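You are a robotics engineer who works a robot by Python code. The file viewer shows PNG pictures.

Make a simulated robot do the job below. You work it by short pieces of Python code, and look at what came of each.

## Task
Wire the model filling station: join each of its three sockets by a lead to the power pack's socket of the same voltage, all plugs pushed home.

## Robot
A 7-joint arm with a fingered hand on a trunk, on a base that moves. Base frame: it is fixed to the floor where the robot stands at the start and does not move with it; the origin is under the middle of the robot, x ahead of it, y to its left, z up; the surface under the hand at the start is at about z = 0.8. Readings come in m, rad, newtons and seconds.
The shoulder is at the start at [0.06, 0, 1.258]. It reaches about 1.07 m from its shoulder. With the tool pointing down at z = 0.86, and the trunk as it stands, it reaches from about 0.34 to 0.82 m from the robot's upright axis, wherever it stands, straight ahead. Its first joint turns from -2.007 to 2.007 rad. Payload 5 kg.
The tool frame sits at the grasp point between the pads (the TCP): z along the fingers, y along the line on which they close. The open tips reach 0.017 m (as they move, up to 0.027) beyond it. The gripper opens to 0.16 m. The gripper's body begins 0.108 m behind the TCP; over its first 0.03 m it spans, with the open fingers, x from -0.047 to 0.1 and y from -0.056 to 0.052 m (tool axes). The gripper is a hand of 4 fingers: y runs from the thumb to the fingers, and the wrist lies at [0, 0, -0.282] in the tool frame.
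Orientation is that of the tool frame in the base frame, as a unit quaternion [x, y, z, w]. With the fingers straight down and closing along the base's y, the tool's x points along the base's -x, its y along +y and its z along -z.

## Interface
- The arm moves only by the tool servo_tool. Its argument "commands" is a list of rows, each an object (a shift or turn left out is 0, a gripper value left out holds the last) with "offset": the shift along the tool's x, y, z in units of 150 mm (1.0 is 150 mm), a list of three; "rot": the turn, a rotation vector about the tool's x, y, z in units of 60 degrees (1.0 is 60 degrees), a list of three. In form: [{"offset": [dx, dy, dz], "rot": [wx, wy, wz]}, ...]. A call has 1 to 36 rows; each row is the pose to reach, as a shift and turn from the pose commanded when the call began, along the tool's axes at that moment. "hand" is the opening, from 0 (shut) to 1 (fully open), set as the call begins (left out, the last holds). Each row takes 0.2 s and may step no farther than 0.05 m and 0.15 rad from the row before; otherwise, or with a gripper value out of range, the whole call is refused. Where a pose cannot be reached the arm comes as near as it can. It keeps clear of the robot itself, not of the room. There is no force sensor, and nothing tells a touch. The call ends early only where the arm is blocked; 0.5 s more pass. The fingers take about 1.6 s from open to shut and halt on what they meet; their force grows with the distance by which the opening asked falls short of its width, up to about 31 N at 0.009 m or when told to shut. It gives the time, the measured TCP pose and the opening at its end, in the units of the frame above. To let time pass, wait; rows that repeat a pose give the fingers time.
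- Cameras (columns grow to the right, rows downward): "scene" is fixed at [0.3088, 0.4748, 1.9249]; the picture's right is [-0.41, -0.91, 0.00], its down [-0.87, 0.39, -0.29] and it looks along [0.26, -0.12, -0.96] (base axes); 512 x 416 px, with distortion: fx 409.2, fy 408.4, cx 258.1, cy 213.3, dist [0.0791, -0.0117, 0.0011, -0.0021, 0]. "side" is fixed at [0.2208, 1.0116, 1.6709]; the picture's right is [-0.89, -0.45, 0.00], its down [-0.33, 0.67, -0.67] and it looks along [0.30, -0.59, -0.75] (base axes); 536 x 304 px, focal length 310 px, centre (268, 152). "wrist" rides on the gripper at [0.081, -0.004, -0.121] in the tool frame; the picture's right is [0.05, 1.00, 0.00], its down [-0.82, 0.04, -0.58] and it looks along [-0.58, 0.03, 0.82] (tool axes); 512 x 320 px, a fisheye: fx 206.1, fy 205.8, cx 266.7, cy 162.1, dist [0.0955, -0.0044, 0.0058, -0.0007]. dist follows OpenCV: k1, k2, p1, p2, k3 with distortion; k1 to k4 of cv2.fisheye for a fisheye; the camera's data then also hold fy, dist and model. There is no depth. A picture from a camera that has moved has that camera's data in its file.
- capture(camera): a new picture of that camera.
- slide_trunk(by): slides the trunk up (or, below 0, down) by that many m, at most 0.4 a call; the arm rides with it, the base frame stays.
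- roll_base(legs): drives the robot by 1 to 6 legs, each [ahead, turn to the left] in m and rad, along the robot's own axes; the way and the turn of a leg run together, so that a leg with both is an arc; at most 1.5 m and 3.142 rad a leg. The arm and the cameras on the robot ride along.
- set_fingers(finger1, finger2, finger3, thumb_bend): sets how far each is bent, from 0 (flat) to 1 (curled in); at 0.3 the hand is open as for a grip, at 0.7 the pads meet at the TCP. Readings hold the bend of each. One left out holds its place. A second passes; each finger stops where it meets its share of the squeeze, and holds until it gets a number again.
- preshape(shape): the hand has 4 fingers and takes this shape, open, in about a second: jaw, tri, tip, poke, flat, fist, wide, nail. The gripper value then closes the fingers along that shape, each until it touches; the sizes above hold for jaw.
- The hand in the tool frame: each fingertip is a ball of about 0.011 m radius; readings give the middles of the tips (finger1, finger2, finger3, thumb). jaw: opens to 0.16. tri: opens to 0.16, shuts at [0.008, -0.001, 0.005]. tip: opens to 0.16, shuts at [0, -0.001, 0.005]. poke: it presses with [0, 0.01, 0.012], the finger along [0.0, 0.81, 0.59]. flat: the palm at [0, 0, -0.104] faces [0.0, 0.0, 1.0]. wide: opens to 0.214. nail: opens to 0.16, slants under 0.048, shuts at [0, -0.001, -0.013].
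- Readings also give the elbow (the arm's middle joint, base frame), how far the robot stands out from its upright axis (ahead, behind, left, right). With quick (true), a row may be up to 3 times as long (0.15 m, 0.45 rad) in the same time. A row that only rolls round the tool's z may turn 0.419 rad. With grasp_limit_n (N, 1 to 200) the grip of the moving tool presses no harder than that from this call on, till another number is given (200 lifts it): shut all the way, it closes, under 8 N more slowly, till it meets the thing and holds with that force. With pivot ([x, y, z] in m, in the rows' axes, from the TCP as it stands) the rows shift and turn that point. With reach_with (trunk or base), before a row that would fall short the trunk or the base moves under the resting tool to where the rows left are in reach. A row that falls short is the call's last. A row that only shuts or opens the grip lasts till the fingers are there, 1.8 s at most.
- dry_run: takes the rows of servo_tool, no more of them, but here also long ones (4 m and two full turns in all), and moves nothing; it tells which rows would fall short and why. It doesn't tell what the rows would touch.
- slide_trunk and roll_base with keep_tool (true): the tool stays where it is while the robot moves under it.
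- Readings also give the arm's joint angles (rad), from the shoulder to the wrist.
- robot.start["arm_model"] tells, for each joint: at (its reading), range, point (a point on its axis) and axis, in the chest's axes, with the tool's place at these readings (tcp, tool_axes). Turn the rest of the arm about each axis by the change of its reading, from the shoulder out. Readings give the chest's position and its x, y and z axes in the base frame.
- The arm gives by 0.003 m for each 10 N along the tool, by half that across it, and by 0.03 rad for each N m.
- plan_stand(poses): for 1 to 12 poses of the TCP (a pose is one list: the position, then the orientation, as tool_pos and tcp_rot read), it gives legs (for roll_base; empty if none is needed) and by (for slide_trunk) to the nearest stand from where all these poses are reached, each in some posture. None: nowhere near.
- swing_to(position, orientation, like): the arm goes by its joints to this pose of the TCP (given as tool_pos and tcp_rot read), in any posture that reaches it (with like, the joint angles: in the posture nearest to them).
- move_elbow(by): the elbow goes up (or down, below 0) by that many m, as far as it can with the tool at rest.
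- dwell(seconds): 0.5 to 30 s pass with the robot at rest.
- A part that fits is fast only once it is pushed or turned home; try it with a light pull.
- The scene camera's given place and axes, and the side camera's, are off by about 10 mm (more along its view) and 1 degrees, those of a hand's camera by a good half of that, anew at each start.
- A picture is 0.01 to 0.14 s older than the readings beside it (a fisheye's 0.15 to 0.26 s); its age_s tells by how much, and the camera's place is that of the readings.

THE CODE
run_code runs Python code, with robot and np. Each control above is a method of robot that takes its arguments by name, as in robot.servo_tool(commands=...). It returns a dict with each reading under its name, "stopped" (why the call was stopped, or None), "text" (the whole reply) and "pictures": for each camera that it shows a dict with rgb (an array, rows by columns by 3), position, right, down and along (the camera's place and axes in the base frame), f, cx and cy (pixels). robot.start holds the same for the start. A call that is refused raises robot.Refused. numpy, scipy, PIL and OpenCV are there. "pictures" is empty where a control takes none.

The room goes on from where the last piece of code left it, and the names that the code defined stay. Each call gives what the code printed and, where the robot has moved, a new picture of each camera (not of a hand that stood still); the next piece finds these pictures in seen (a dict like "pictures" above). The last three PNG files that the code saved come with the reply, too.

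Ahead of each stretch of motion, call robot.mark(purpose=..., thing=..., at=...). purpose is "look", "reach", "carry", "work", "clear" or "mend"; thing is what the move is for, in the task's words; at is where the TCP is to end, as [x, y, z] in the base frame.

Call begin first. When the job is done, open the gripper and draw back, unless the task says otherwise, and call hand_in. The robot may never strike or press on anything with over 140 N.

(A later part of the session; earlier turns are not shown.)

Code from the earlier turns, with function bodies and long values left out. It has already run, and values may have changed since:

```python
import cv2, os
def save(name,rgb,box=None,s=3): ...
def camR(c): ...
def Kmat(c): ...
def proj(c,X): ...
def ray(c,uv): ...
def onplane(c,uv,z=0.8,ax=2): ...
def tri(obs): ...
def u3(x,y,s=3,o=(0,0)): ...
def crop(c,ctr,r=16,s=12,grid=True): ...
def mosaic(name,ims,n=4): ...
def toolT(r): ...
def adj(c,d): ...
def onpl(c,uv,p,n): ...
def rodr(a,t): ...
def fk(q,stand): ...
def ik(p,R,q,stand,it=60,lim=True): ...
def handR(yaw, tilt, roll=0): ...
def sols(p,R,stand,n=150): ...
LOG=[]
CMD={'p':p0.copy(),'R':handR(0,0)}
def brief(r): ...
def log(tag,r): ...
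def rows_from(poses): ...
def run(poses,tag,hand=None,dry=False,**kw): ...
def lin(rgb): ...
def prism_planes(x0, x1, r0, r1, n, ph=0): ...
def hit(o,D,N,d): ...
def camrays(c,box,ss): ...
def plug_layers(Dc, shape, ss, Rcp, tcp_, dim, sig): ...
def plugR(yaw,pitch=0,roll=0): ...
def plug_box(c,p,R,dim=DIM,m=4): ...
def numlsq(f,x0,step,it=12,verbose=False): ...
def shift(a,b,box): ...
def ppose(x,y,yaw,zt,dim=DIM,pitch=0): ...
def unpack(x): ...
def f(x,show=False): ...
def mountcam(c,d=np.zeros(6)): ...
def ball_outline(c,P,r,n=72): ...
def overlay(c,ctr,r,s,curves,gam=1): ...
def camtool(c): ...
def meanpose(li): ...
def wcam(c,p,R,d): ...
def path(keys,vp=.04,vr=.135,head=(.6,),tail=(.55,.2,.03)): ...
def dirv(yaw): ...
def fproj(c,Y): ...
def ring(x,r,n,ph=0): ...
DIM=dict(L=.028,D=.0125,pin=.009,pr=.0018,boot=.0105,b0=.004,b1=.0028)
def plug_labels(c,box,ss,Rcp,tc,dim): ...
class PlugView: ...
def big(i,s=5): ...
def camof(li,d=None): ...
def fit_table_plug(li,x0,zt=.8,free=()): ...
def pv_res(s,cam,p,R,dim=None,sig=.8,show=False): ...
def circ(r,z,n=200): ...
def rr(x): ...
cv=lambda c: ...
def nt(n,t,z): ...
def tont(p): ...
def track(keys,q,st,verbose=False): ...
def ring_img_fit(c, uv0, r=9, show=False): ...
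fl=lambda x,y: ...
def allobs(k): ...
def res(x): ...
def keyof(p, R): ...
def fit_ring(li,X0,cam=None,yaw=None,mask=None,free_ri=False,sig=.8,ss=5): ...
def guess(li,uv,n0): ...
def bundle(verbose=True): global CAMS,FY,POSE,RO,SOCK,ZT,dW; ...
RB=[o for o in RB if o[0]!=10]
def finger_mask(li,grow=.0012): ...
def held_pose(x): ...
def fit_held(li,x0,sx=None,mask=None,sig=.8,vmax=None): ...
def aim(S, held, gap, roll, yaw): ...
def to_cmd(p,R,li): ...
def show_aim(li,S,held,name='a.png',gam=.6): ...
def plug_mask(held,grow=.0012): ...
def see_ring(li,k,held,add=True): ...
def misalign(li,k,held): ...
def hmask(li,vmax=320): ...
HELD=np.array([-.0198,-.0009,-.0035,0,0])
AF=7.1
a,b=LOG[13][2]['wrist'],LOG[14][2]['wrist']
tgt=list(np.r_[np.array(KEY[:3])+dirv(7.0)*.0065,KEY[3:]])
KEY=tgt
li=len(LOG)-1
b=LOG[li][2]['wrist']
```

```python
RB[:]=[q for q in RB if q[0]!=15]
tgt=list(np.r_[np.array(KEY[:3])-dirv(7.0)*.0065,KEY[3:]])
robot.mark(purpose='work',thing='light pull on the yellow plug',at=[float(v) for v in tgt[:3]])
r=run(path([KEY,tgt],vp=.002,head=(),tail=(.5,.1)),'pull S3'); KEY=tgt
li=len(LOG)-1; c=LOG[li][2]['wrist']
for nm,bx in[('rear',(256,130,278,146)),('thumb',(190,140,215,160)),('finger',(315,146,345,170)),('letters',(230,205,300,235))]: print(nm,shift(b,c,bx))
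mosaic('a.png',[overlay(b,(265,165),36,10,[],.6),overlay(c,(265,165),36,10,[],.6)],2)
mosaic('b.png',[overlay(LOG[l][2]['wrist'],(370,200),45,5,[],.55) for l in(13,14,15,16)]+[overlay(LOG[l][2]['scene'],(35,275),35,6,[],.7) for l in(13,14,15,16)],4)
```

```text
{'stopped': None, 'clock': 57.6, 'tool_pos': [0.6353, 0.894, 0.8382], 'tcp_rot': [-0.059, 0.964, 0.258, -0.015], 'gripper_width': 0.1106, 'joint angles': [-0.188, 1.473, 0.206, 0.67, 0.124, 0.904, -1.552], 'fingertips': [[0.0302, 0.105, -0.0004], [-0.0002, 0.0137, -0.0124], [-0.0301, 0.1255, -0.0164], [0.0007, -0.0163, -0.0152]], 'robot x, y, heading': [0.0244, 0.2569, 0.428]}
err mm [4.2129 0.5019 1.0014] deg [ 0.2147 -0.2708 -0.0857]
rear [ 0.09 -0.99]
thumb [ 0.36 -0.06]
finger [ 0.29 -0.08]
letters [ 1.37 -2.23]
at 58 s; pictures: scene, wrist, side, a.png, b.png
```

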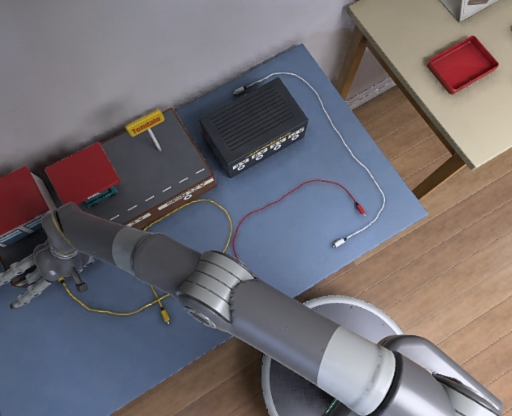

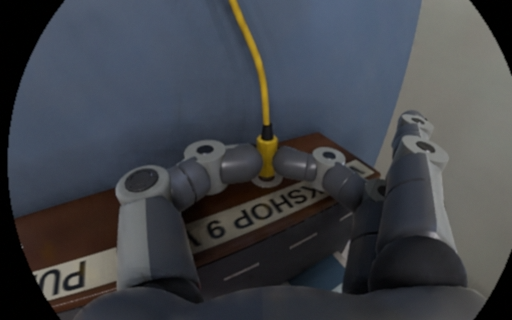

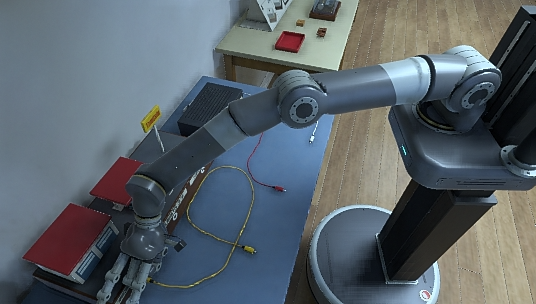

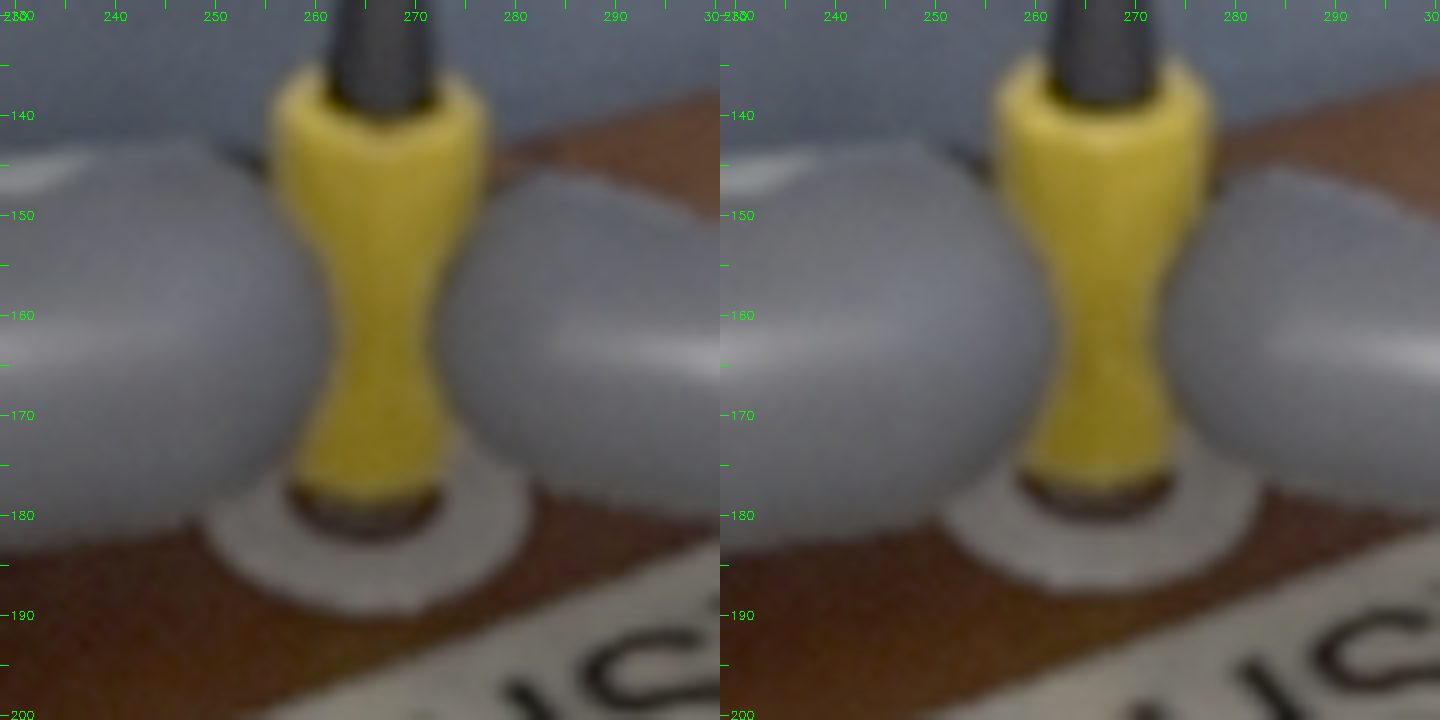

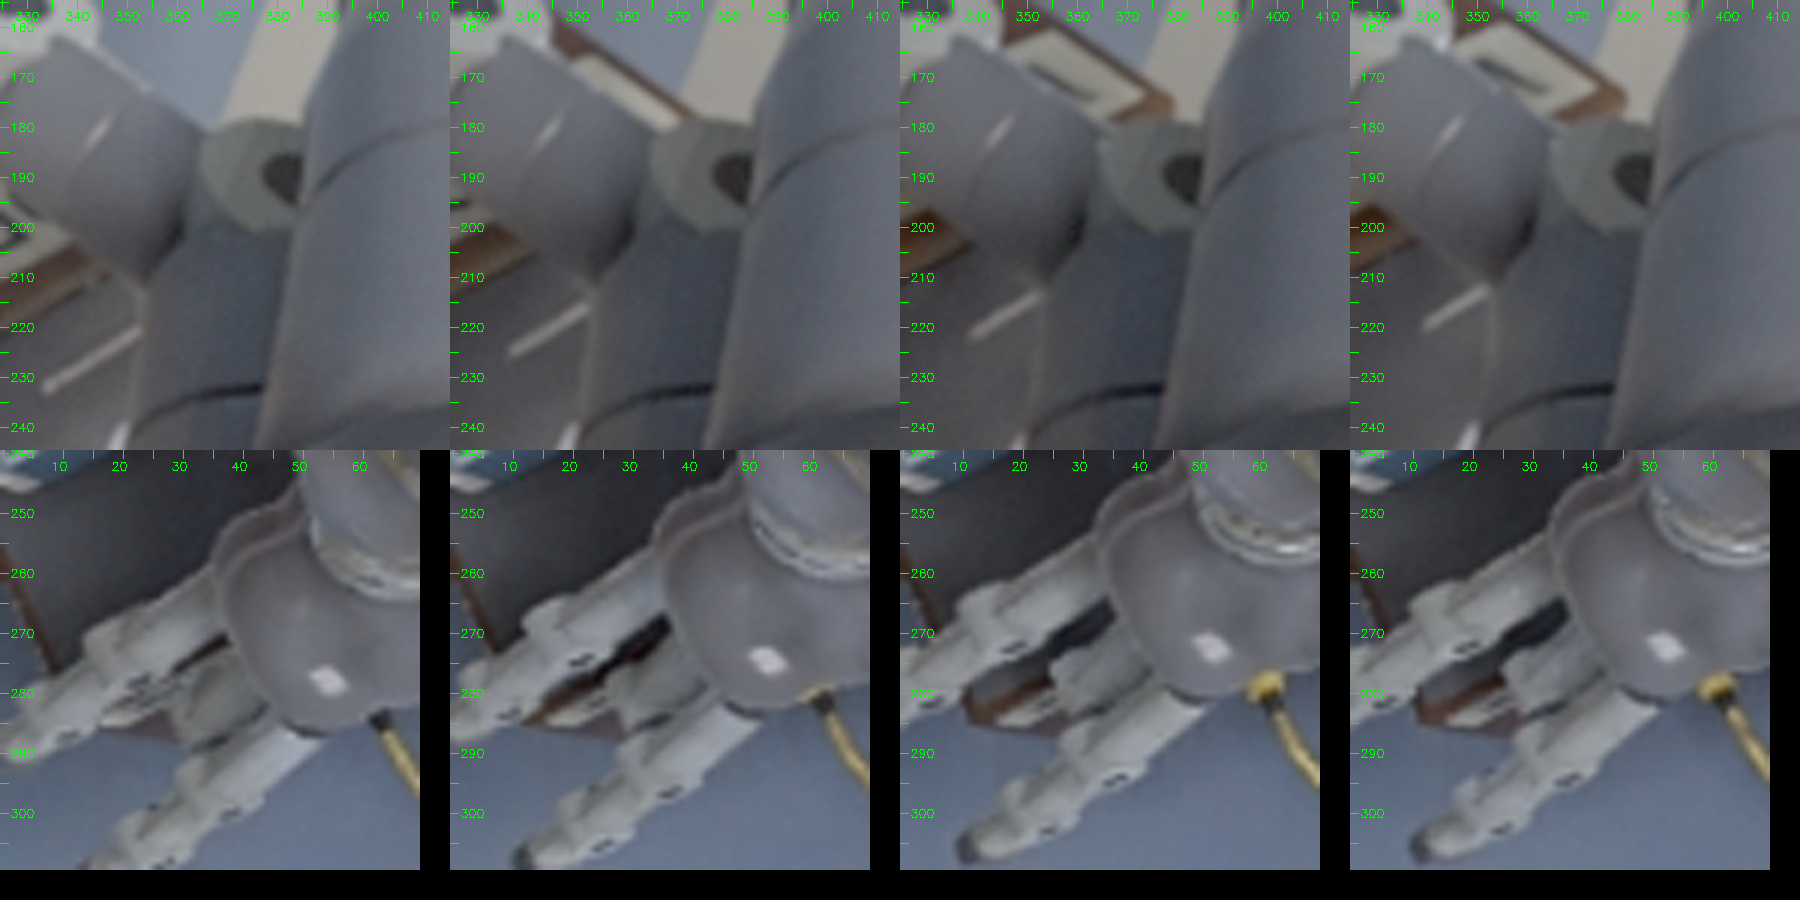

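```python
def fk_reading(r):
    q=np.array(r['joint angles']); p,R,_,_=fk(q,(0,0,0,0)); C=np.array(r['chest axes']).T
    return np.array(r['chest position'])+C@p
for l in(12,13,14,15,16):
    r=LOG[l][1]; print(l,r['clock'],r['tool_pos'],camtool(LOG[l][2]['wrist'])[0],fk_reading(r),r['chest position'],r['chest axes'][2],r['elbow'])
ims=[overlay(LOG[5][2]['wrist'],(122,130),12,20,[],.8),overlay(LOG[7][2]['wrist'],(107,138),12,20,[],.8),overlay(LOG[8][2]['wrist'],(134,116),12,20,[],.8),
     overlay(LOG[3][2]['wrist'],(158,104),12,20,[],.8),overlay(LOG[9][2]['wrist'],(457,19),12,20,[],.8),overlay(LOG[13][2]['wrist'],(264,186),12,20,[],.5)]
mosaic('a.png',ims,3)
```

```text
12 52.2 [0.5624, 0.8845, 0.8455] [0.5618 0.8832 0.8452] [0.5635 0.8838 0.8462] [0.0236, 0.2569, 1.2588] [0.0, 0.0002, 1.0] [0.387, 0.5058, 1.3346]
13 53.8 [0.6194, 0.892, 0.8376] [0.6188 0.8927 0.8358] [0.6201 0.8922 0.8387] [0.0236, 0.257, 1.2588] [0.0001, 0.0002, 1.0] [0.3921, 0.5135, 1.2738]
14 55.2 [0.6282, 0.8939, 0.8371] [0.6274 0.892  0.8353] [0.629  0.8931 0.8389] [0.0225, 0.2571, 1.2591] [-0.0006, 0.0001, 1.0] [0.3882, 0.5133, 1.2588]
15 56.3 [0.6338, 0.8948, 0.838] [0.6341 0.8932 0.8357] [0.6353 0.8939 0.8381] [0.0224, 0.257, 1.2591] [-0.0007, -0.0001, 1.0] [0.3885, 0.5159, 1.2491]
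16 57.6 [0.6353, 0.894, 0.8382] [0.6338 0.8913 0.8368] [0.6352 0.8917 0.8367] [0.0231, 0.2573, 1.257] [0.0001, 0.0004, 1.0] [0.3937, 0.5139, 1.2559]
at 58 s; pictures: a.png
```

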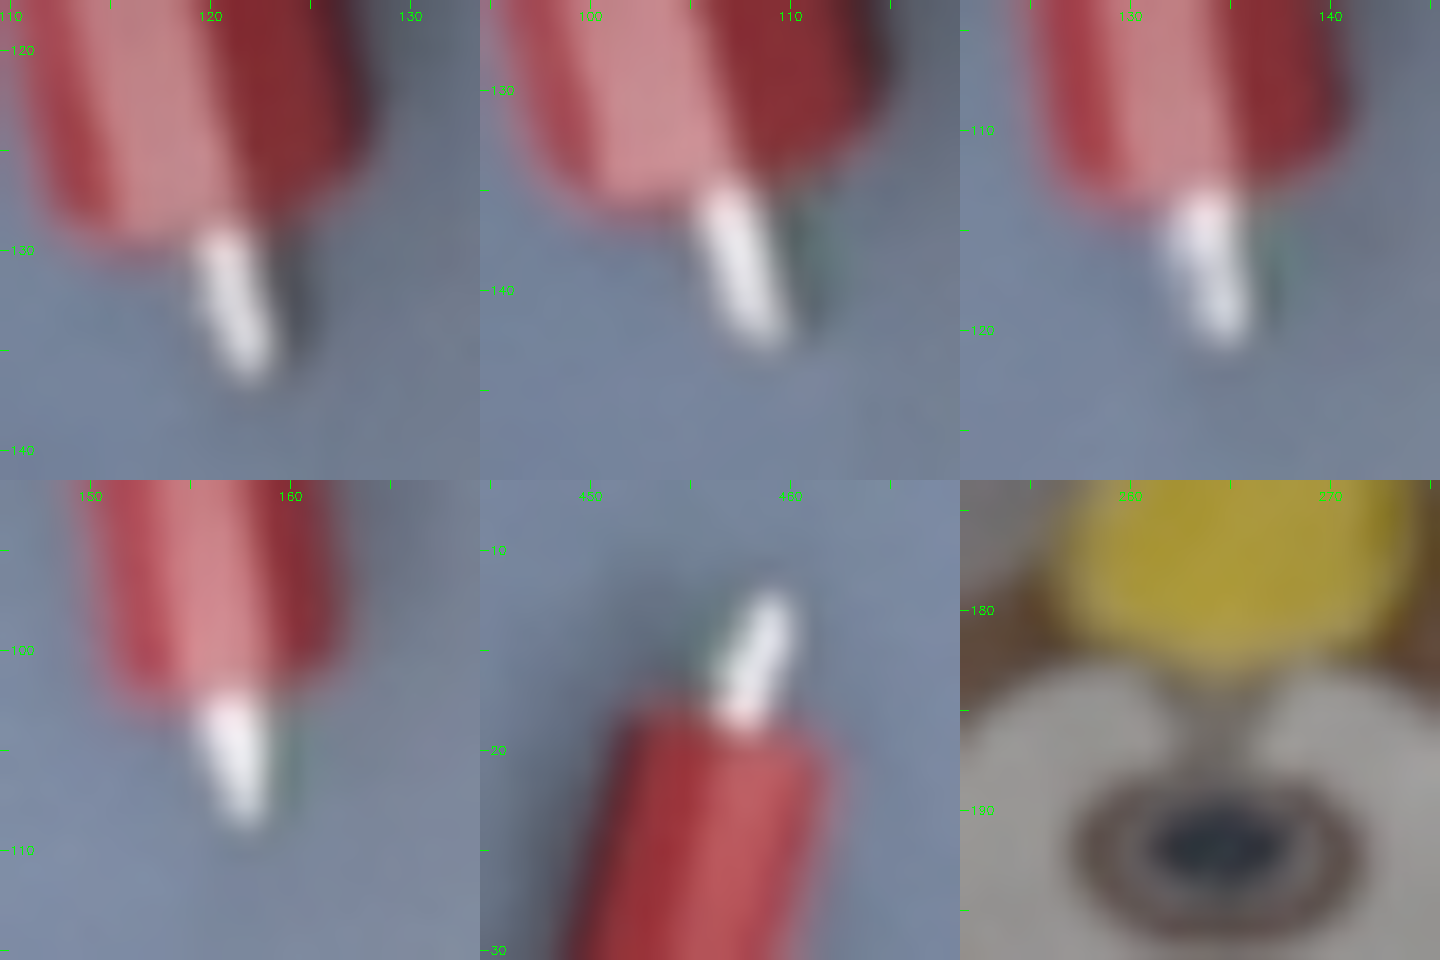

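```python
def stat(l):
    r=LOG[l][1]; print(l,r['clock'],'tcp',r['tool_pos'],'fk',fk_reading(r),'cmd',CMD['p'],'chest',r['chest position'],r['chest axes'][2],r['joint angles'])
print(LOG[15][1]['text']); print(LOG[16][1]['text'])
r=robot.dwell(seconds=1.0); log('pull S3 rest',r); li=len(LOG)-1; stat(li); d=LOG[li][2]['wrist']
for nm,bx in[('rear',(256,130,278,146)),('thumb',(190,140,215,160)),('finger',(315,146,345,170)),('letters',(230,205,300,235))]: print(nm,shift(c,d,bx))
mosaic('a.png',[overlay(c,(265,165),36,10,[],.6),overlay(d,(265,165),36,10,[],.6)],2)
```

```text
clock: 56.3
tool_pos: [0.6338, 0.8948, 0.838]
tcp_rot: [-0.057, 0.964, 0.258, -0.017]
gripper_width: 0.111
shape: fingers
bend: [0.17, 0.74, 0.01, 0.59]
fingertips: [[0.0302, 0.105, -0.0004], [-0.0002, 0.0137, -0.0124], [-0.0301, 0.1255, -0.0164], [0.0007, -0.0163, -0.0152]]
joint angles: [-0.195, 1.494, 0.199, 0.628, 0.117, 0.934, -1.55]
elbow: [0.3885, 0.5159, 1.2491]
joints allow a turn about the tool's z of: [4.887, -1.571]
trunk travel left (down, up): [-0.867, 0.123]
robot x, y, heading: [0.0242, 0.2569, 0.43]
stands out: [0.895, 0.302, 0.438, 0.345]
chest position: [0.0224, 0.257, 1.2591]
chest axes: [[0.9095, 0.4157, 0.0007], [-0.4157, 0.9095, -0.0002], [-0.0007, -0.0001, 1.0]]
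clock: 57.6
tool_pos: [0.6353, 0.894, 0.8382]
tcp_rot: [-0.059, 0.964, 0.258, -0.015]
gripper_width: 0.1106
shape: fingers
bend: [0.17, 0.73, 0.01, 0.86]
fingertips: [[0.0302, 0.105, -0.0004], [-0.0002, 0.0137, -0.0124], [-0.0301, 0.1255, -0.0164], [0.0007, -0.0163, -0.0152]]
joint angles: [-0.188, 1.473, 0.206, 0.67, 0.124, 0.904, -1.552]
elbow: [0.3937, 0.5139, 1.2559]
joints allow a turn about the tool's z of: [4.887, -1.571]
trunk travel left (down, up): [-0.867, 0.123]
robot x, y, heading: [0.0244, 0.2569, 0.428]
stands out: [0.894, 0.302, 0.437, 0.345]
chest position: [0.0231, 0.2573, 1.257]
chest axes: [[0.9097, 0.4153, -0.0003], [-0.4153, 0.9097, -0.0003], [0.0001, 0.0004, 1.0]]
17 58.6 tcp [0.6352, 0.894, 0.8382] fk [0.6349 0.8918 0.8367] cmd [0.6311 0.8935 0.8372] chest [0.0231, 0.2572, 1.257] [0.0002, 0.0004, 1.0] [-0.188, 1.473, 0.206, 0.67, 0.124, 0.904, -1.552]
rear [0.04 0.15]
thumb [0.22 0.06]
finger [ 0.3  -0.08]
letters [0.62 0.3 ]
at 59 s; pictures: scene, wrist, side, a.png
```

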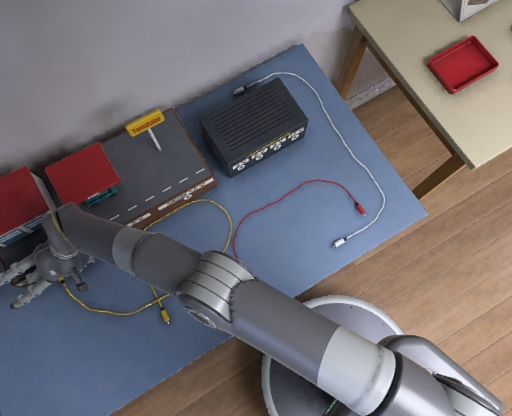

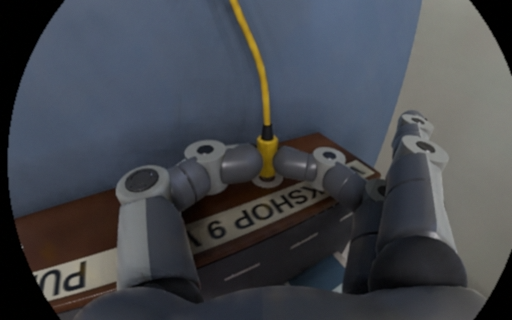

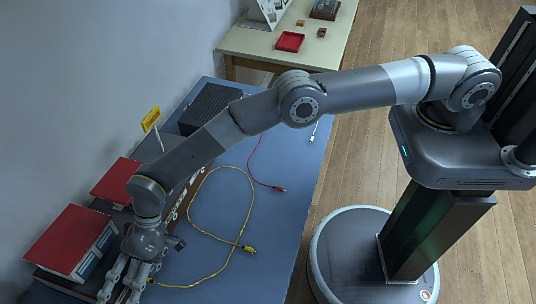

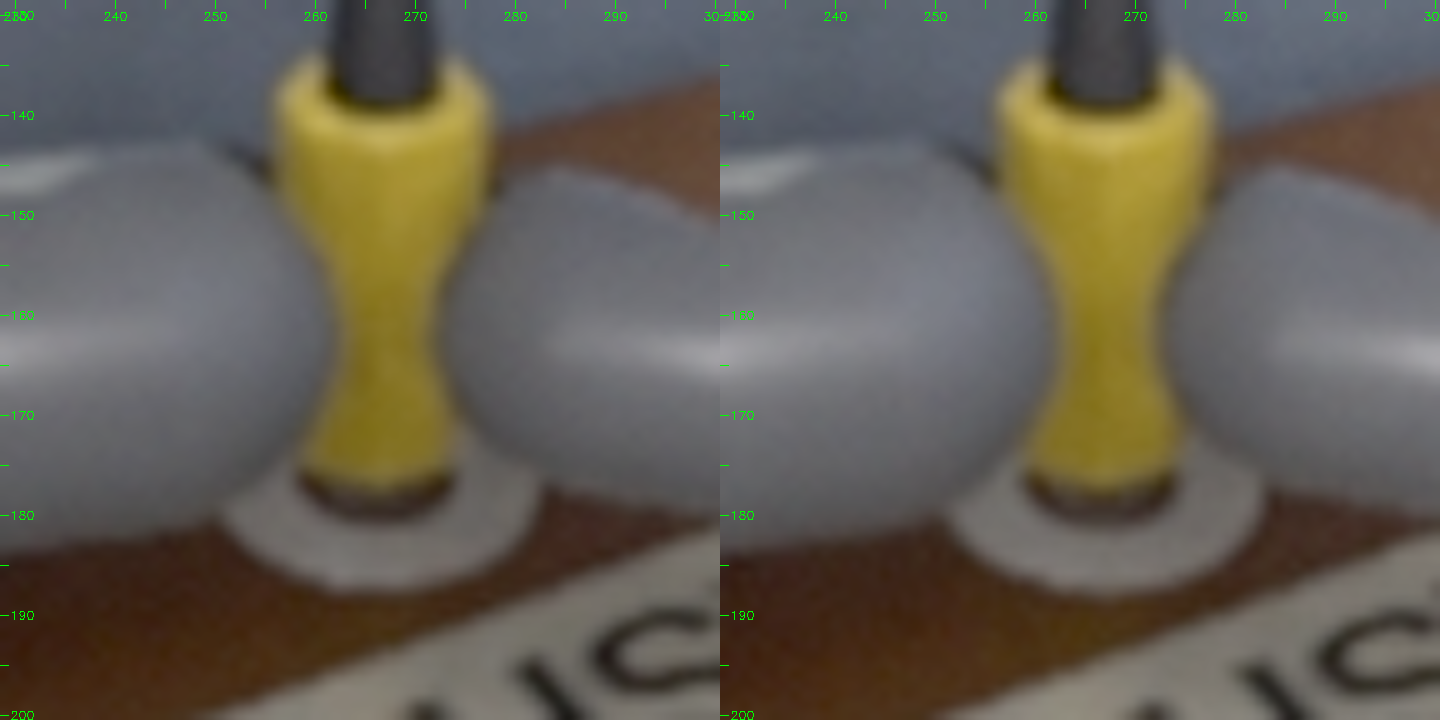

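```python
tgt=list(np.r_[np.array(KEY[:3])-dirv(7.0)*.003,KEY[3:]])
r=run(path([KEY,tgt],vp=.001,head=(),tail=(.5,.1)),'pull S3 b'); KEY=tgt
li=len(LOG)-1; stat(li); e=LOG[li][2]['wrist']
for nm,bx in[('rear',(256,130,278,146)),('thumb',(190,140,215,160)),('finger',(315,146,345,170)),('letters',(230,205,300,235))]: print(nm,shift(d,e,bx))
mosaic('a.png',[overlay(d,(265,165),36,10,[],.6),overlay(e,(265,165),36,10,[],.6)],2)
```

```text
{'stopped': None, 'clock': 59.8, 'tool_pos': [0.6285, 0.892, 0.8393], 'tcp_rot': [-0.058, 0.964, 0.257, -0.017], 'gripper_width': 0.1106, 'joint angles': [-0.185, 1.454, 0.213, 0.714, 0.133, 0.88, -1.548], 'fingertips': [[0.0302, 0.105, -0.0004], [-0.0002, 0.0137, -0.0124], [-0.0301, 0.1255, -0.0164], [0.0007, -0.0163, -0.0152]], 'robot x, y, heading': [0.0242, 0.2569, 0.43]}
err mm [ 0.3906 -1.1325  2.1014] deg [ 0.0886 -0.0271 -0.1355]
18 59.8 tcp [0.6285, 0.892, 0.8393] fk [0.6281 0.8911 0.8363] cmd [0.6281 0.8931 0.8372] chest [0.0229, 0.257, 1.257] [0.0001, 0.0001, 1.0] [-0.185, 1.454, 0.213, 0.714, 0.133, 0.88, -1.548]
rear [ 0.22 -0.27]
thumb [ 0.09 -0.  ]
finger [-0.33  0.04]
Traceback (most recent call last):
  File "code37", line 5, in <module>
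    for nm,bx in[('rear',(256,130,278,146)),('thumb',(190,140,215,160)),('finger',(315,146,345,170)),('letters',(230,205,300,235))]: print(nm,shift(d,e,bx))
                                                                                                                                              ~~~~~^^^^^^^^
  File "code11", line 5, in shift
    M=np.eye(2,3,dtype=np.float32); cc,M=cv2.findTransformECC(A,B,M,cv2.MOTION_TRANSLATION,(3,100,1e-6),None,3); return M[:,2].round(2)
                                         ~~~~~~~~~~~~~~~~~~~~^^^^^^^^^^^^^^^^^^^^^^^^^^^^^^^^^^^^^^^^^^^^^^^^^^
cv2.error: OpenCV(4.12.0) /io/opencv/modules/video/src/ecc.cpp:589: error: (-7:Iterations do not converge) The algorithm stopped before its convergence. The correlation is going to be minimized. Images may be uncorrelated or non-overlapped in function 'findTransformECC'
at 60 s; pictures: scene, wrist, side
```

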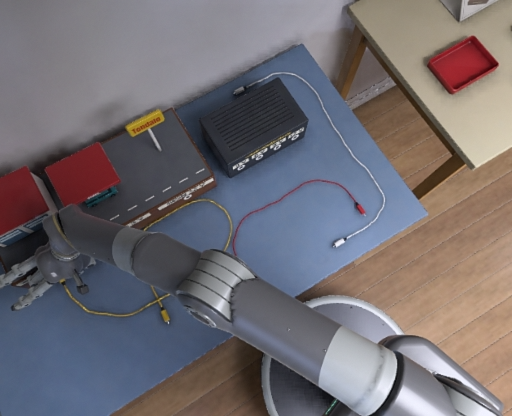

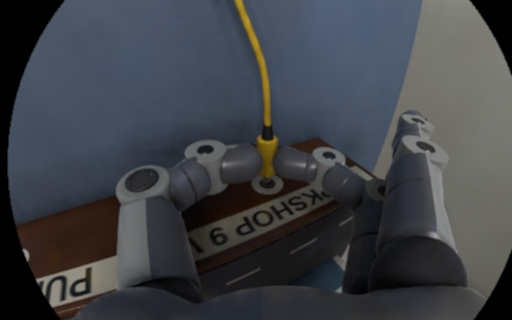

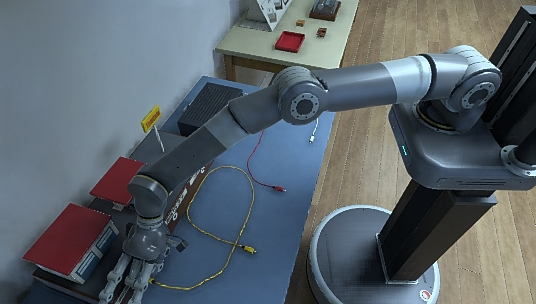

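```python
def shift(a,b,box):
    A=cv2.cvtColor(a['rgb'],cv2.COLOR_RGB2GRAY)[box[1]:box[3],box[0]:box[2]].astype(np.float32); B=cv2.cvtColor(b['rgb'],cv2.COLOR_RGB2GRAY)[box[1]:box[3],box[0]:box[2]].astype(np.float32)
    M=np.eye(2,3,dtype=np.float32)
    try: cc,M=cv2.findTransformECC(A,B,M,cv2.MOTION_TRANSLATION,(3,100,1e-6),None,3)
    except cv2.error: return None
    return M[:,2].round(2)
tgt=list(np.r_[np.array(KEY[:3])-dirv(7.0)*.028,KEY[3:]])
robot.mark(purpose='mend',thing='yellow plug, firmer pinch',at=[float(v) for v in tgt[:3]])
r=run(path([KEY,tgt],vp=.014,head=(),tail=(.5,.1)),'clear S3'); KEY=tgt
d=LOG[-1][2]['wrist']
r=run([(np.array(KEY[:3]),handR(*KEY[3:]))]*2,'firm',hand=0,grasp_limit_n=31); print(r['shape'],r['bend'])
li=len(LOG)-1; e=LOG[li][2]['wrist']
mosaic('a.png',[overlay(d,(265,165),36,10,[],.6),overlay(e,(265,165),36,10,[],.6)],2)
```

```text
{'stopped': None, 'clock': 61.0, 'tool_pos': [0.6022, 0.8884, 0.8376], 'tcp_rot': [-0.058, 0.964, 0.258, -0.017], 'gripper_width': 0.1106, 'joint angles': [-0.188, 1.363, 0.206, 0.906, 0.222, 0.761, -1.559], 'fingertips': [[0.0302, 0.105, -0.0004], [-0.0002, 0.0137, -0.0124], [-0.0301, 0.1255, -0.0164], [0.0007, -0.0163, -0.0152]], 'robot x, y, heading': [0.0243, 0.2569, 0.43]}
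err mm [ 1.8819 -1.3202  0.4014] deg [ 0.1991 -0.0203 -0.1375]
{'stopped': None, 'clock': 61.9, 'tool_pos': [0.6021, 0.8884, 0.8374], 'tcp_rot': [-0.057, 0.964, 0.258, -0.017], 'gripper_width': 0.0029, 'joint angles': [-0.188, 1.363, 0.206, 0.904, 0.222, 0.763, -1.559], 'fingertips': [[0.03, 0.1097, -0.0032], [0.0001, 0.0128, -0.0114], [-0.0304, 0.1125, -0.0057], [0.0001, -0.0149, -0.0139]], 'robot x, y, heading': [0.0242, 0.2569, 0.43]}
err mm [ 1.7819 -1.3202  0.2014] deg [ 0.1971  0.0091 -0.2481]
nail [0.14, 0.73, 0.12, 0.86]
at 62 s; pictures: scene, wrist, side, a.png
```

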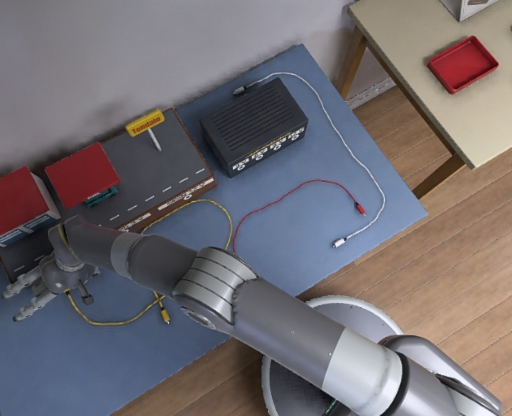

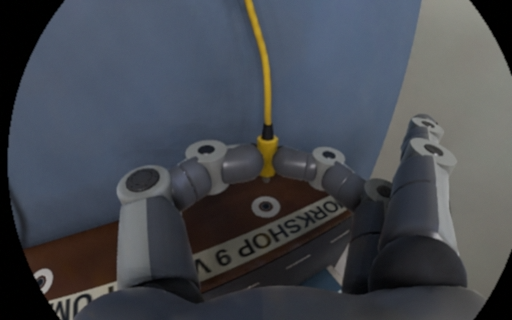

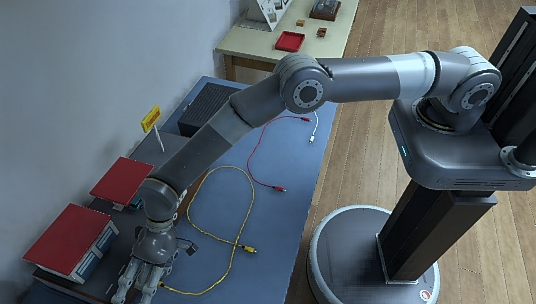

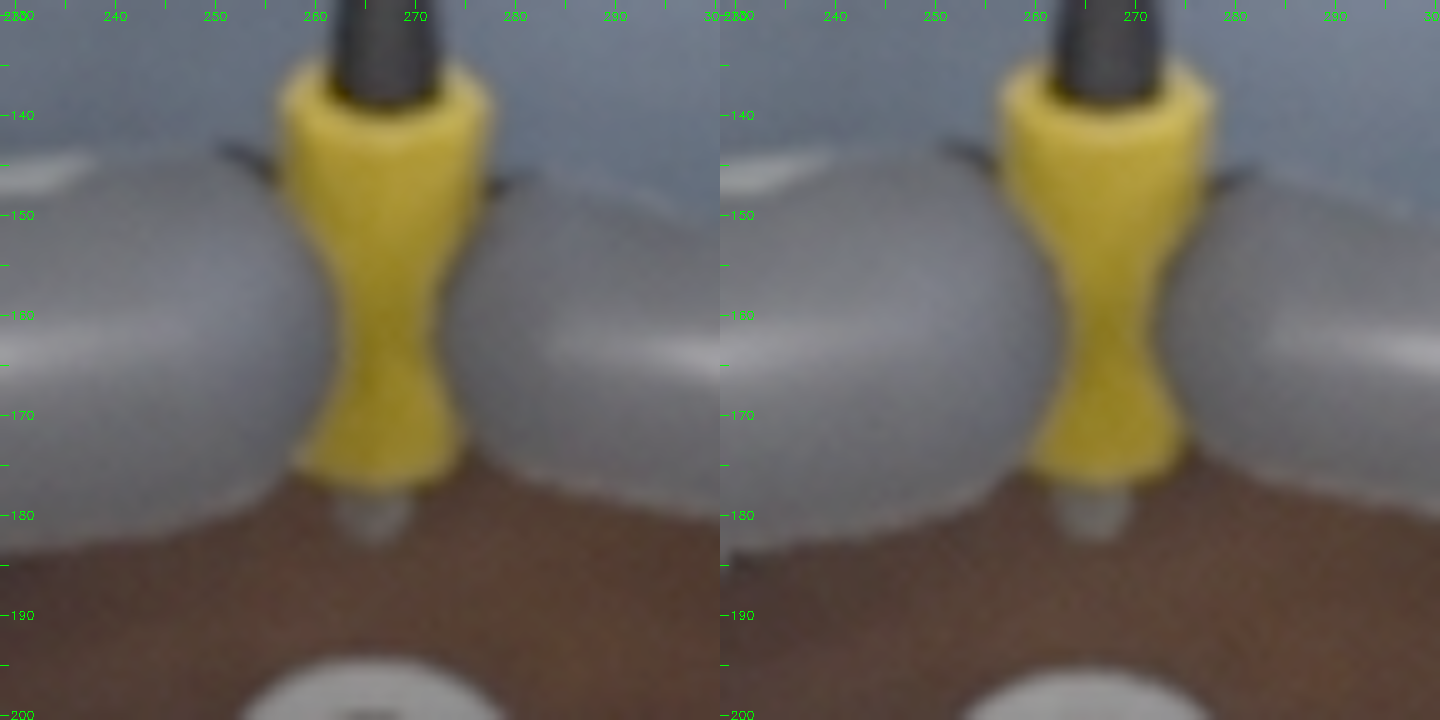

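```python
for nm,bx in[('thumb',(190,140,215,160)),('finger',(315,146,345,170))]: print(nm,shift(LOG[11][2]['wrist'],LOG[12][2]['wrist'],bx),shift(LOG[19][2]['wrist'],LOG[20][2]['wrist'],bx),shift(LOG[8][2]['wrist'],LOG[9][2]['wrist'],bx))
DIM.update(D=.0135,pin=.0095,pr=.00275)
def hmask(li,vmin=135,vmax=320):
    m=finger_mask(li); m[:vmin]=0; m[vmax:]=0; return m
ims=[]
for l,x0,vm in((6,[-.0203,0,-.005,0,0],135),(12,[-.020,-.001,-.0035,0,0],135),(20,[-.0145,-.0005,-.0033,0,0],126)):
    x,rms,sd,im=fit_held(l,np.array(x0),sx=[.01,.01,.0004,20,20],mask=hmask(l,vm)); print(l,x,round(rms,1)); ims.append(big(im,7))
mosaic('a.png',ims,3)
HELD=x
o=see_ring(20,'S3',HELD); s=bundle(); misalign(20,'S3',HELD)
print(POSE[20][0]-CMD['p'])
```

```text
thumb [0.01 0.  ] [ 0.87 -0.  ] [ 1.75 -0.05]
finger [-0.02 -0.01] [-0.25 -0.47] [-1.7   2.18]
6 [-0.0199 -0.0001 -0.0046  0.7601  0.1873] 4.0
12 [-0.0191 -0.001  -0.0038  0.2576  1.015 ] 2.3
20 [-0.0135 -0.0001 -0.0032 -1.0433  2.2466] 2.9
S3 [265.3934 205.9706] [0.7663 0.7998 0.8385] 0.012385937886273339 [0.7651 0.7993 0.8394] 2.1
cost 14.028359454938736 123 max 2.5026665436833753
[ 0.0004  0.0035  0.0003  0.0039 -0.0059  0.0116  0.7989  0.0123  0.0402  0.0402  0.7636  6.9759 -0.0012  0.1905  0.765   7.8434  0.0016  0.0593]
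[0.0006 0.0008 0.0008 0.0038 0.0028 0.0023 0.0015 0.0001 0.001  0.0014 0.0011 0.2055 0.0011 0.0012 0.0018 0.235  0.0008 0.0004]
S1 [0.6995 0.5153 0.8391] [0.7615 0.4183 0.8391]
S2 [0.6763 0.7045 0.8391] [0.7635 0.6088 0.8391]
S3 [0.6532 0.8936 0.8391] [0.7656 0.7994 0.8391]
P1 [0.7248 0.3495 0.8391] [0.7646 0.2506 0.8391]
P2 [0.7328 0.2908 0.8391] [0.7649 0.1913 0.8391]
P3 [0.7409 0.232  0.8391] [0.7651 0.132  0.8391]
P4 [0.749  0.1733 0.8391] [0.7654 0.0727 0.8391]
front face rel. socket (ahead,left,up) mm [-38.3665  -0.7986   0.4111] pin tip [-29.3751  -0.4935   0.1618] axis deg [ 1.9421 -1.5871]
[ 0.0013 -0.0015 -0.0004]
at 62 s; pictures: a.png
```

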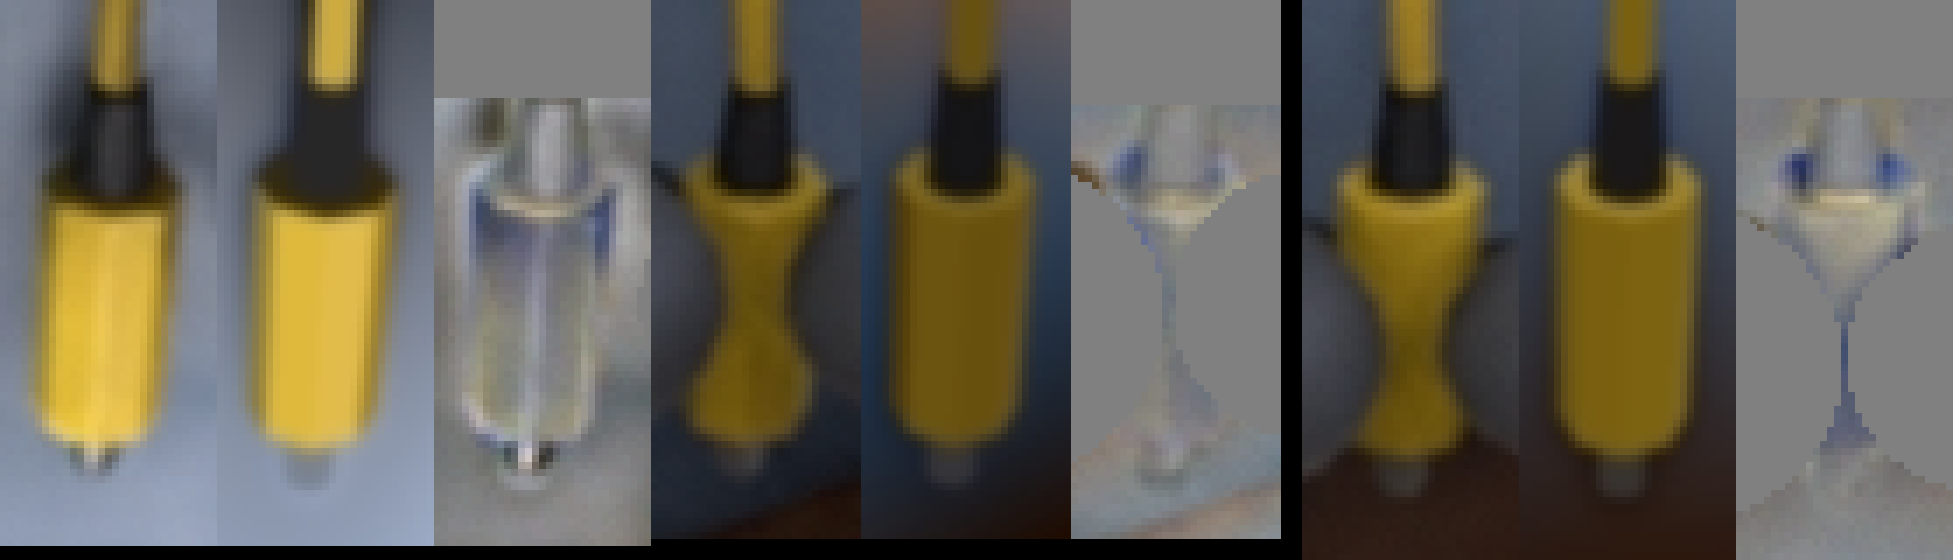

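```python
HELD=np.array([-.0137,-.0001,-.0033,-1.0,1.0]); AF=7.0
p,R=aim(SOCK['S3'],HELD,.0125,31,AF); tgt=keyof(p+np.array([.0007,.0003,.0005]),R); print(np.array(tgt))
robot.mark(purpose='mend',thing='yellow plug to the WORKSHOP 9 V socket again',at=[float(v) for v in tgt[:3]])
r=run(path([KEY,tgt],vp=.012,head=(),tail=(.5,.15,.02)),'at S3 again'); KEY=tgt; print(r['bend'])
li=len(LOG)-1; o=see_ring(li,'S3',HELD); s=bundle(False); misalign(li,'S3',HELD); show_aim(li,SOCK['S3'],HELD)
print(shift(LOG[20][2]['wrist'],LOG[li][2]['wrist'],(256,130,278,146))); stat(li)
```

```text
[ 0.6277  0.8928  0.8367  5.8335  0.3992 31.0035]
{'stopped': None, 'clock': 63.1, 'tool_pos': [0.6286, 0.8924, 0.8403], 'tcp_rot': [-0.05, 0.961, 0.273, -0.007], 'gripper_width': 0.0029, 'joint angles': [-0.176, 1.419, 0.209, 0.791, 0.215, 0.801, -1.573], 'fingertips': [[0.0299, 0.0988, 0.0028], [0.0001, 0.0128, -0.0114], [-0.0298, 0.1013, 0.0008], [0.0001, -0.0149, -0.0139]], 'robot x, y, heading': [0.0243, 0.2569, 0.43]}
err mm [ 0.9199 -0.4014  3.5935] deg [ 0.715  -0.3818  0.1106]
[0.23, 0.73, 0.21, 0.86]
S3 [264.8241 181.8086] [0.7656 0.7988 0.841 ] 0.012176510456524119 [0.7666 0.7994 0.8401] 1.3
front face rel. socket (ahead,left,up) mm [-12.4049  -0.3797   2.2414] pin tip [-3.4052 -0.3409  2.3093] axis deg [0.2472 0.4327]
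[ 0.26 -0.03]
21 63.1 tcp [0.6286, 0.8924, 0.8403] fk [0.6281 0.8922 0.8385] cmd [0.6277 0.8928 0.8367] chest [0.0219, 0.2573, 1.2552] [-0.0003, -0.0001, 1.0] [-0.176, 1.419, 0.209, 0.791, 0.215, 0.801, -1.573]
at 63 s; pictures: scene, wrist, side, a.png
```

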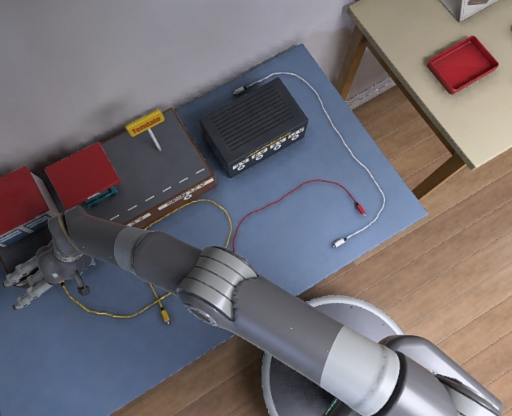

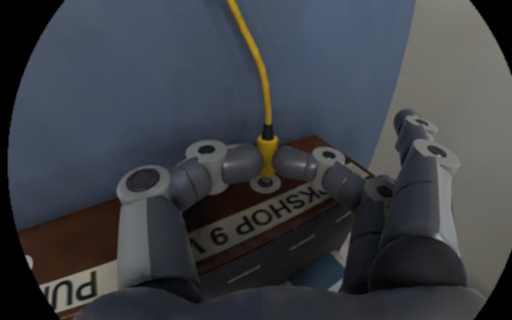

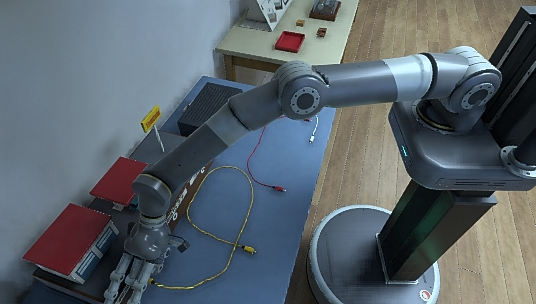

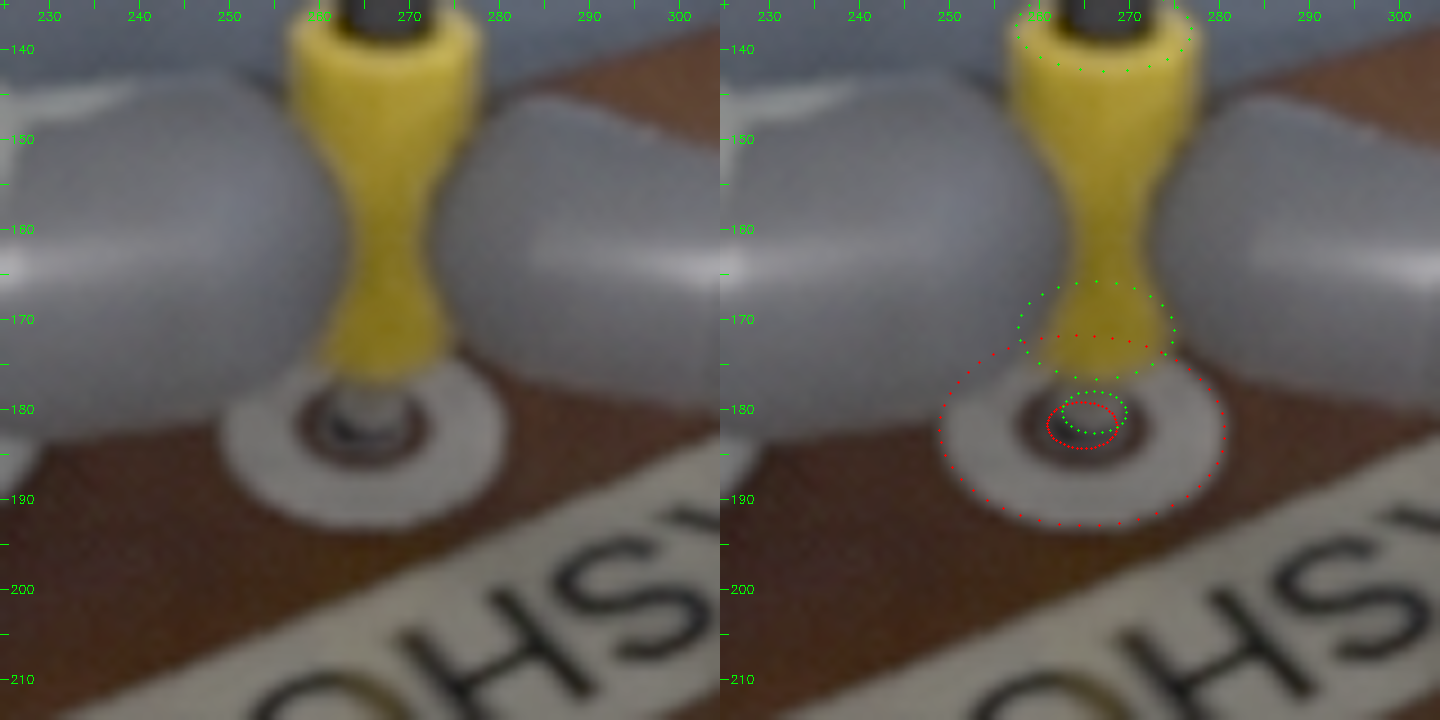

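```python
RB[:]=[q for q in RB if q[0]!=21]
r=robot.set_fingers(finger3=0.0); brief(r); print(r['bend']); log('at S3 f3',r)
li=len(LOG)-1; o=see_ring(li,'S3',HELD); s=bundle(False); misalign(li,'S3',HELD); show_aim(li,SOCK['S3'],HELD)
for nm,bx in[('rear',(256,130,278,146)),('thumb',(190,140,215,160)),('finger',(315,146,345,170))]: print(nm,shift(LOG[21][2]['wrist'],LOG[li][2]['wrist'],bx))
stat(li)
```

```text
{'stopped': None, 'clock': 64.0, 'tool_pos': [0.6287, 0.8915, 0.8371], 'tcp_rot': [-0.048, 0.963, 0.265, -0.01], 'gripper_width': 0.102, 'joint angles': [-0.187, 1.428, 0.194, 0.77, 0.204, 0.824, -1.557], 'fingertips': [[0.0298, 0.0968, 0.0042], [0.0001, 0.0128, -0.0114], [-0.0296, 0.1262, -0.0166], [0.0001, -0.0149, -0.0139]], 'robot x, y, heading': [0.0243, 0.2569, 0.428]}
[0.25, 0.73, 0.01, 0.86]
S3 [267.8397 181.7874] [0.7659 0.8001 0.8388] 0.012457650468944944 [0.7645 0.7993 0.8401] 1.7
front face rel. socket (ahead,left,up) mm [-11.0039  -1.4662  -0.2165] pin tip [-2.0039 -1.4592 -0.2188] axis deg [ 0.0447 -0.0145]
rear [0.1  0.04]
thumb [0.   0.01]
finger [-0.06  0.06]
22 64.0 tcp [0.6287, 0.8915, 0.8371] fk [0.6273 0.8922 0.8355] cmd [0.6277 0.8928 0.8367] chest [0.0223, 0.2578, 1.2551] [0.0001, 0.0003, 1.0] [-0.187, 1.428, 0.194, 0.77, 0.204, 0.824, -1.557]
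at 64 s; pictures: scene, wrist, side, a.png
```

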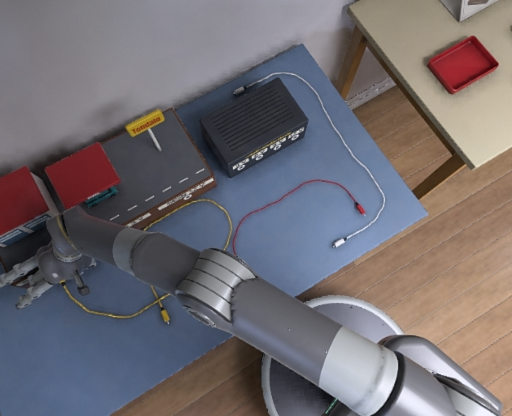

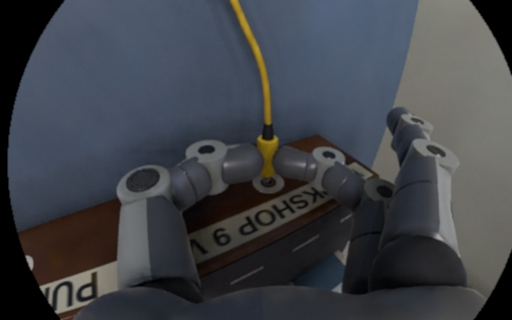

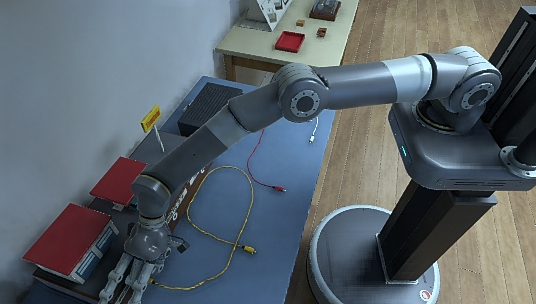

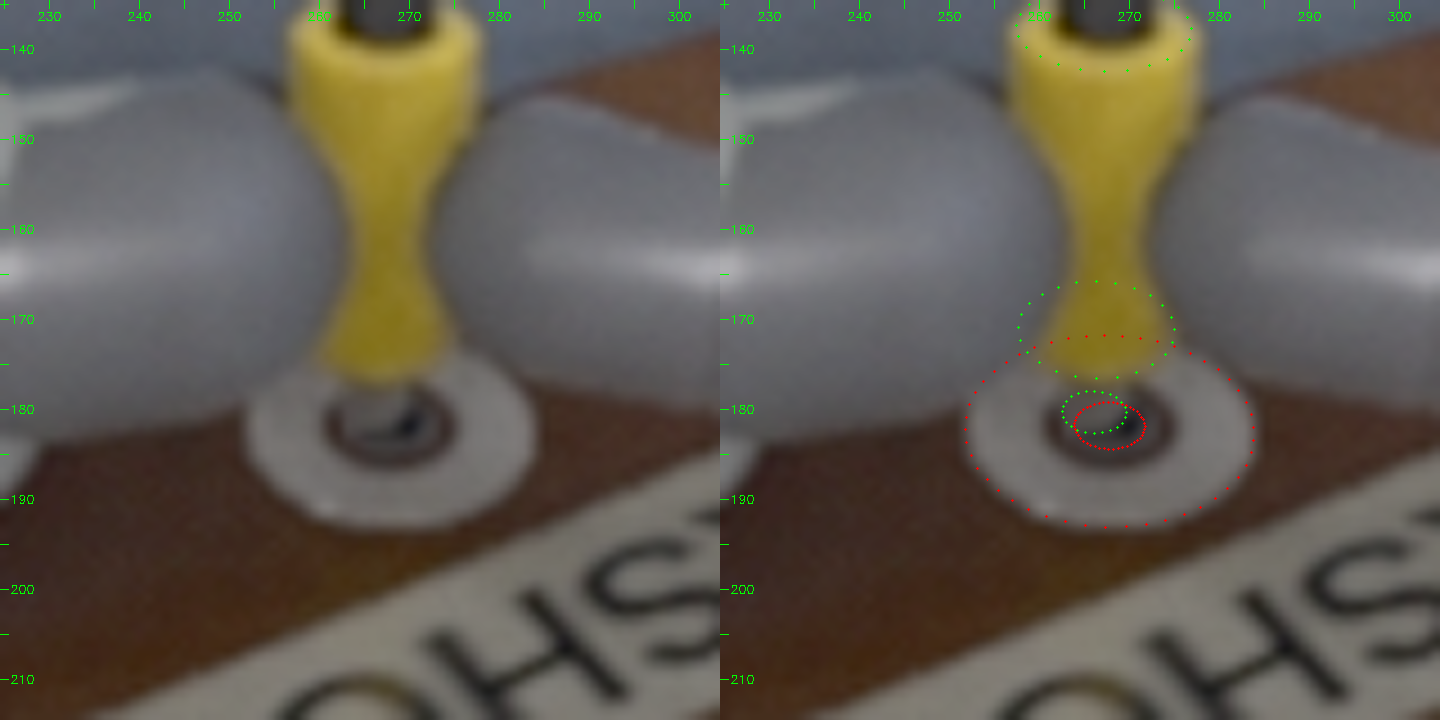

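```python
def nudge(ahead=0,left=0,up=0,yaw=None):
    y=AF if yaw is None else yaw; return list(np.r_[np.array(KEY[:3])+dirv(y)*ahead+dirv(y+90)*left+[0,0,up],KEY[3:]])
def kp(k): return (np.array(k[:3]),handR(*k[3:]))
tgt=nudge(.0035,.0014,.0002)
robot.mark(purpose='work',thing='yellow plug into the WORKSHOP 9 V socket',at=[float(v) for v in nudge(.011,.0014)[:3]])
r=run([kp(nudge(0,.001,.0002)),kp(nudge(.0005,.0014,.0002)),kp(nudge(.002,.0014,.0002)),kp(nudge(.0032,.0014,.0002)),kp(tgt)],'in S3 c'); KEY=tgt
li=len(LOG)-1; o=see_ring(li,'S3',HELD); s=bundle(False); misalign(li,'S3',HELD); show_aim(li,SOCK['S3'],HELD)
for nm,bx in[('rear',(256,130,278,146)),('thumb',(190,140,215,160)),('finger',(315,146,345,170))]: print(nm,shift(LOG[21][2]['wrist'],LOG[li][2]['wrist'],bx))
stat(li)
```

```text
{'stopped': None, 'clock': 65.3, 'tool_pos': [0.6308, 0.8934, 0.8362], 'tcp_rot': [-0.048, 0.963, 0.265, -0.01], 'gripper_width': 0.102, 'joint angles': [-0.19, 1.442, 0.188, 0.74, 0.195, 0.84, -1.553], 'fingertips': [[0.0298, 0.0968, 0.0042], [0.0001, 0.0128, -0.0114], [-0.0296, 0.1262, -0.0166], [0.0001, -0.0149, -0.0139]], 'robot x, y, heading': [0.0242, 0.2569, 0.43]}
err mm [-0.1834 -1.2175 -0.7065] deg [-0.2472 -0.0363 -0.0197]
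S3 [266.4506 181.2906] [0.7654 0.7994 0.8401] 0.012218240409288051 [0.766  0.7998 0.8395] 1.5
front face rel. socket (ahead,left,up) mm [-8.8039  0.4536 -1.2798] pin tip [ 0.1961  0.4721 -1.279 ] axis deg [0.1176 0.0052]
rear [ 0.2  -0.15]
thumb [ 0.45 -0.09]
finger [0.2  0.03]
23 65.3 tcp [0.6308, 0.8934, 0.8362] fk [0.6311 0.8925 0.8352] cmd [0.631  0.8946 0.8369] chest [0.0218, 0.2574, 1.2552] [-0.0003, 0.0, 1.0] [-0.19, 1.442, 0.188, 0.74, 0.195, 0.84, -1.553]
at 65 s; pictures: scene, wrist, side, a.png
```

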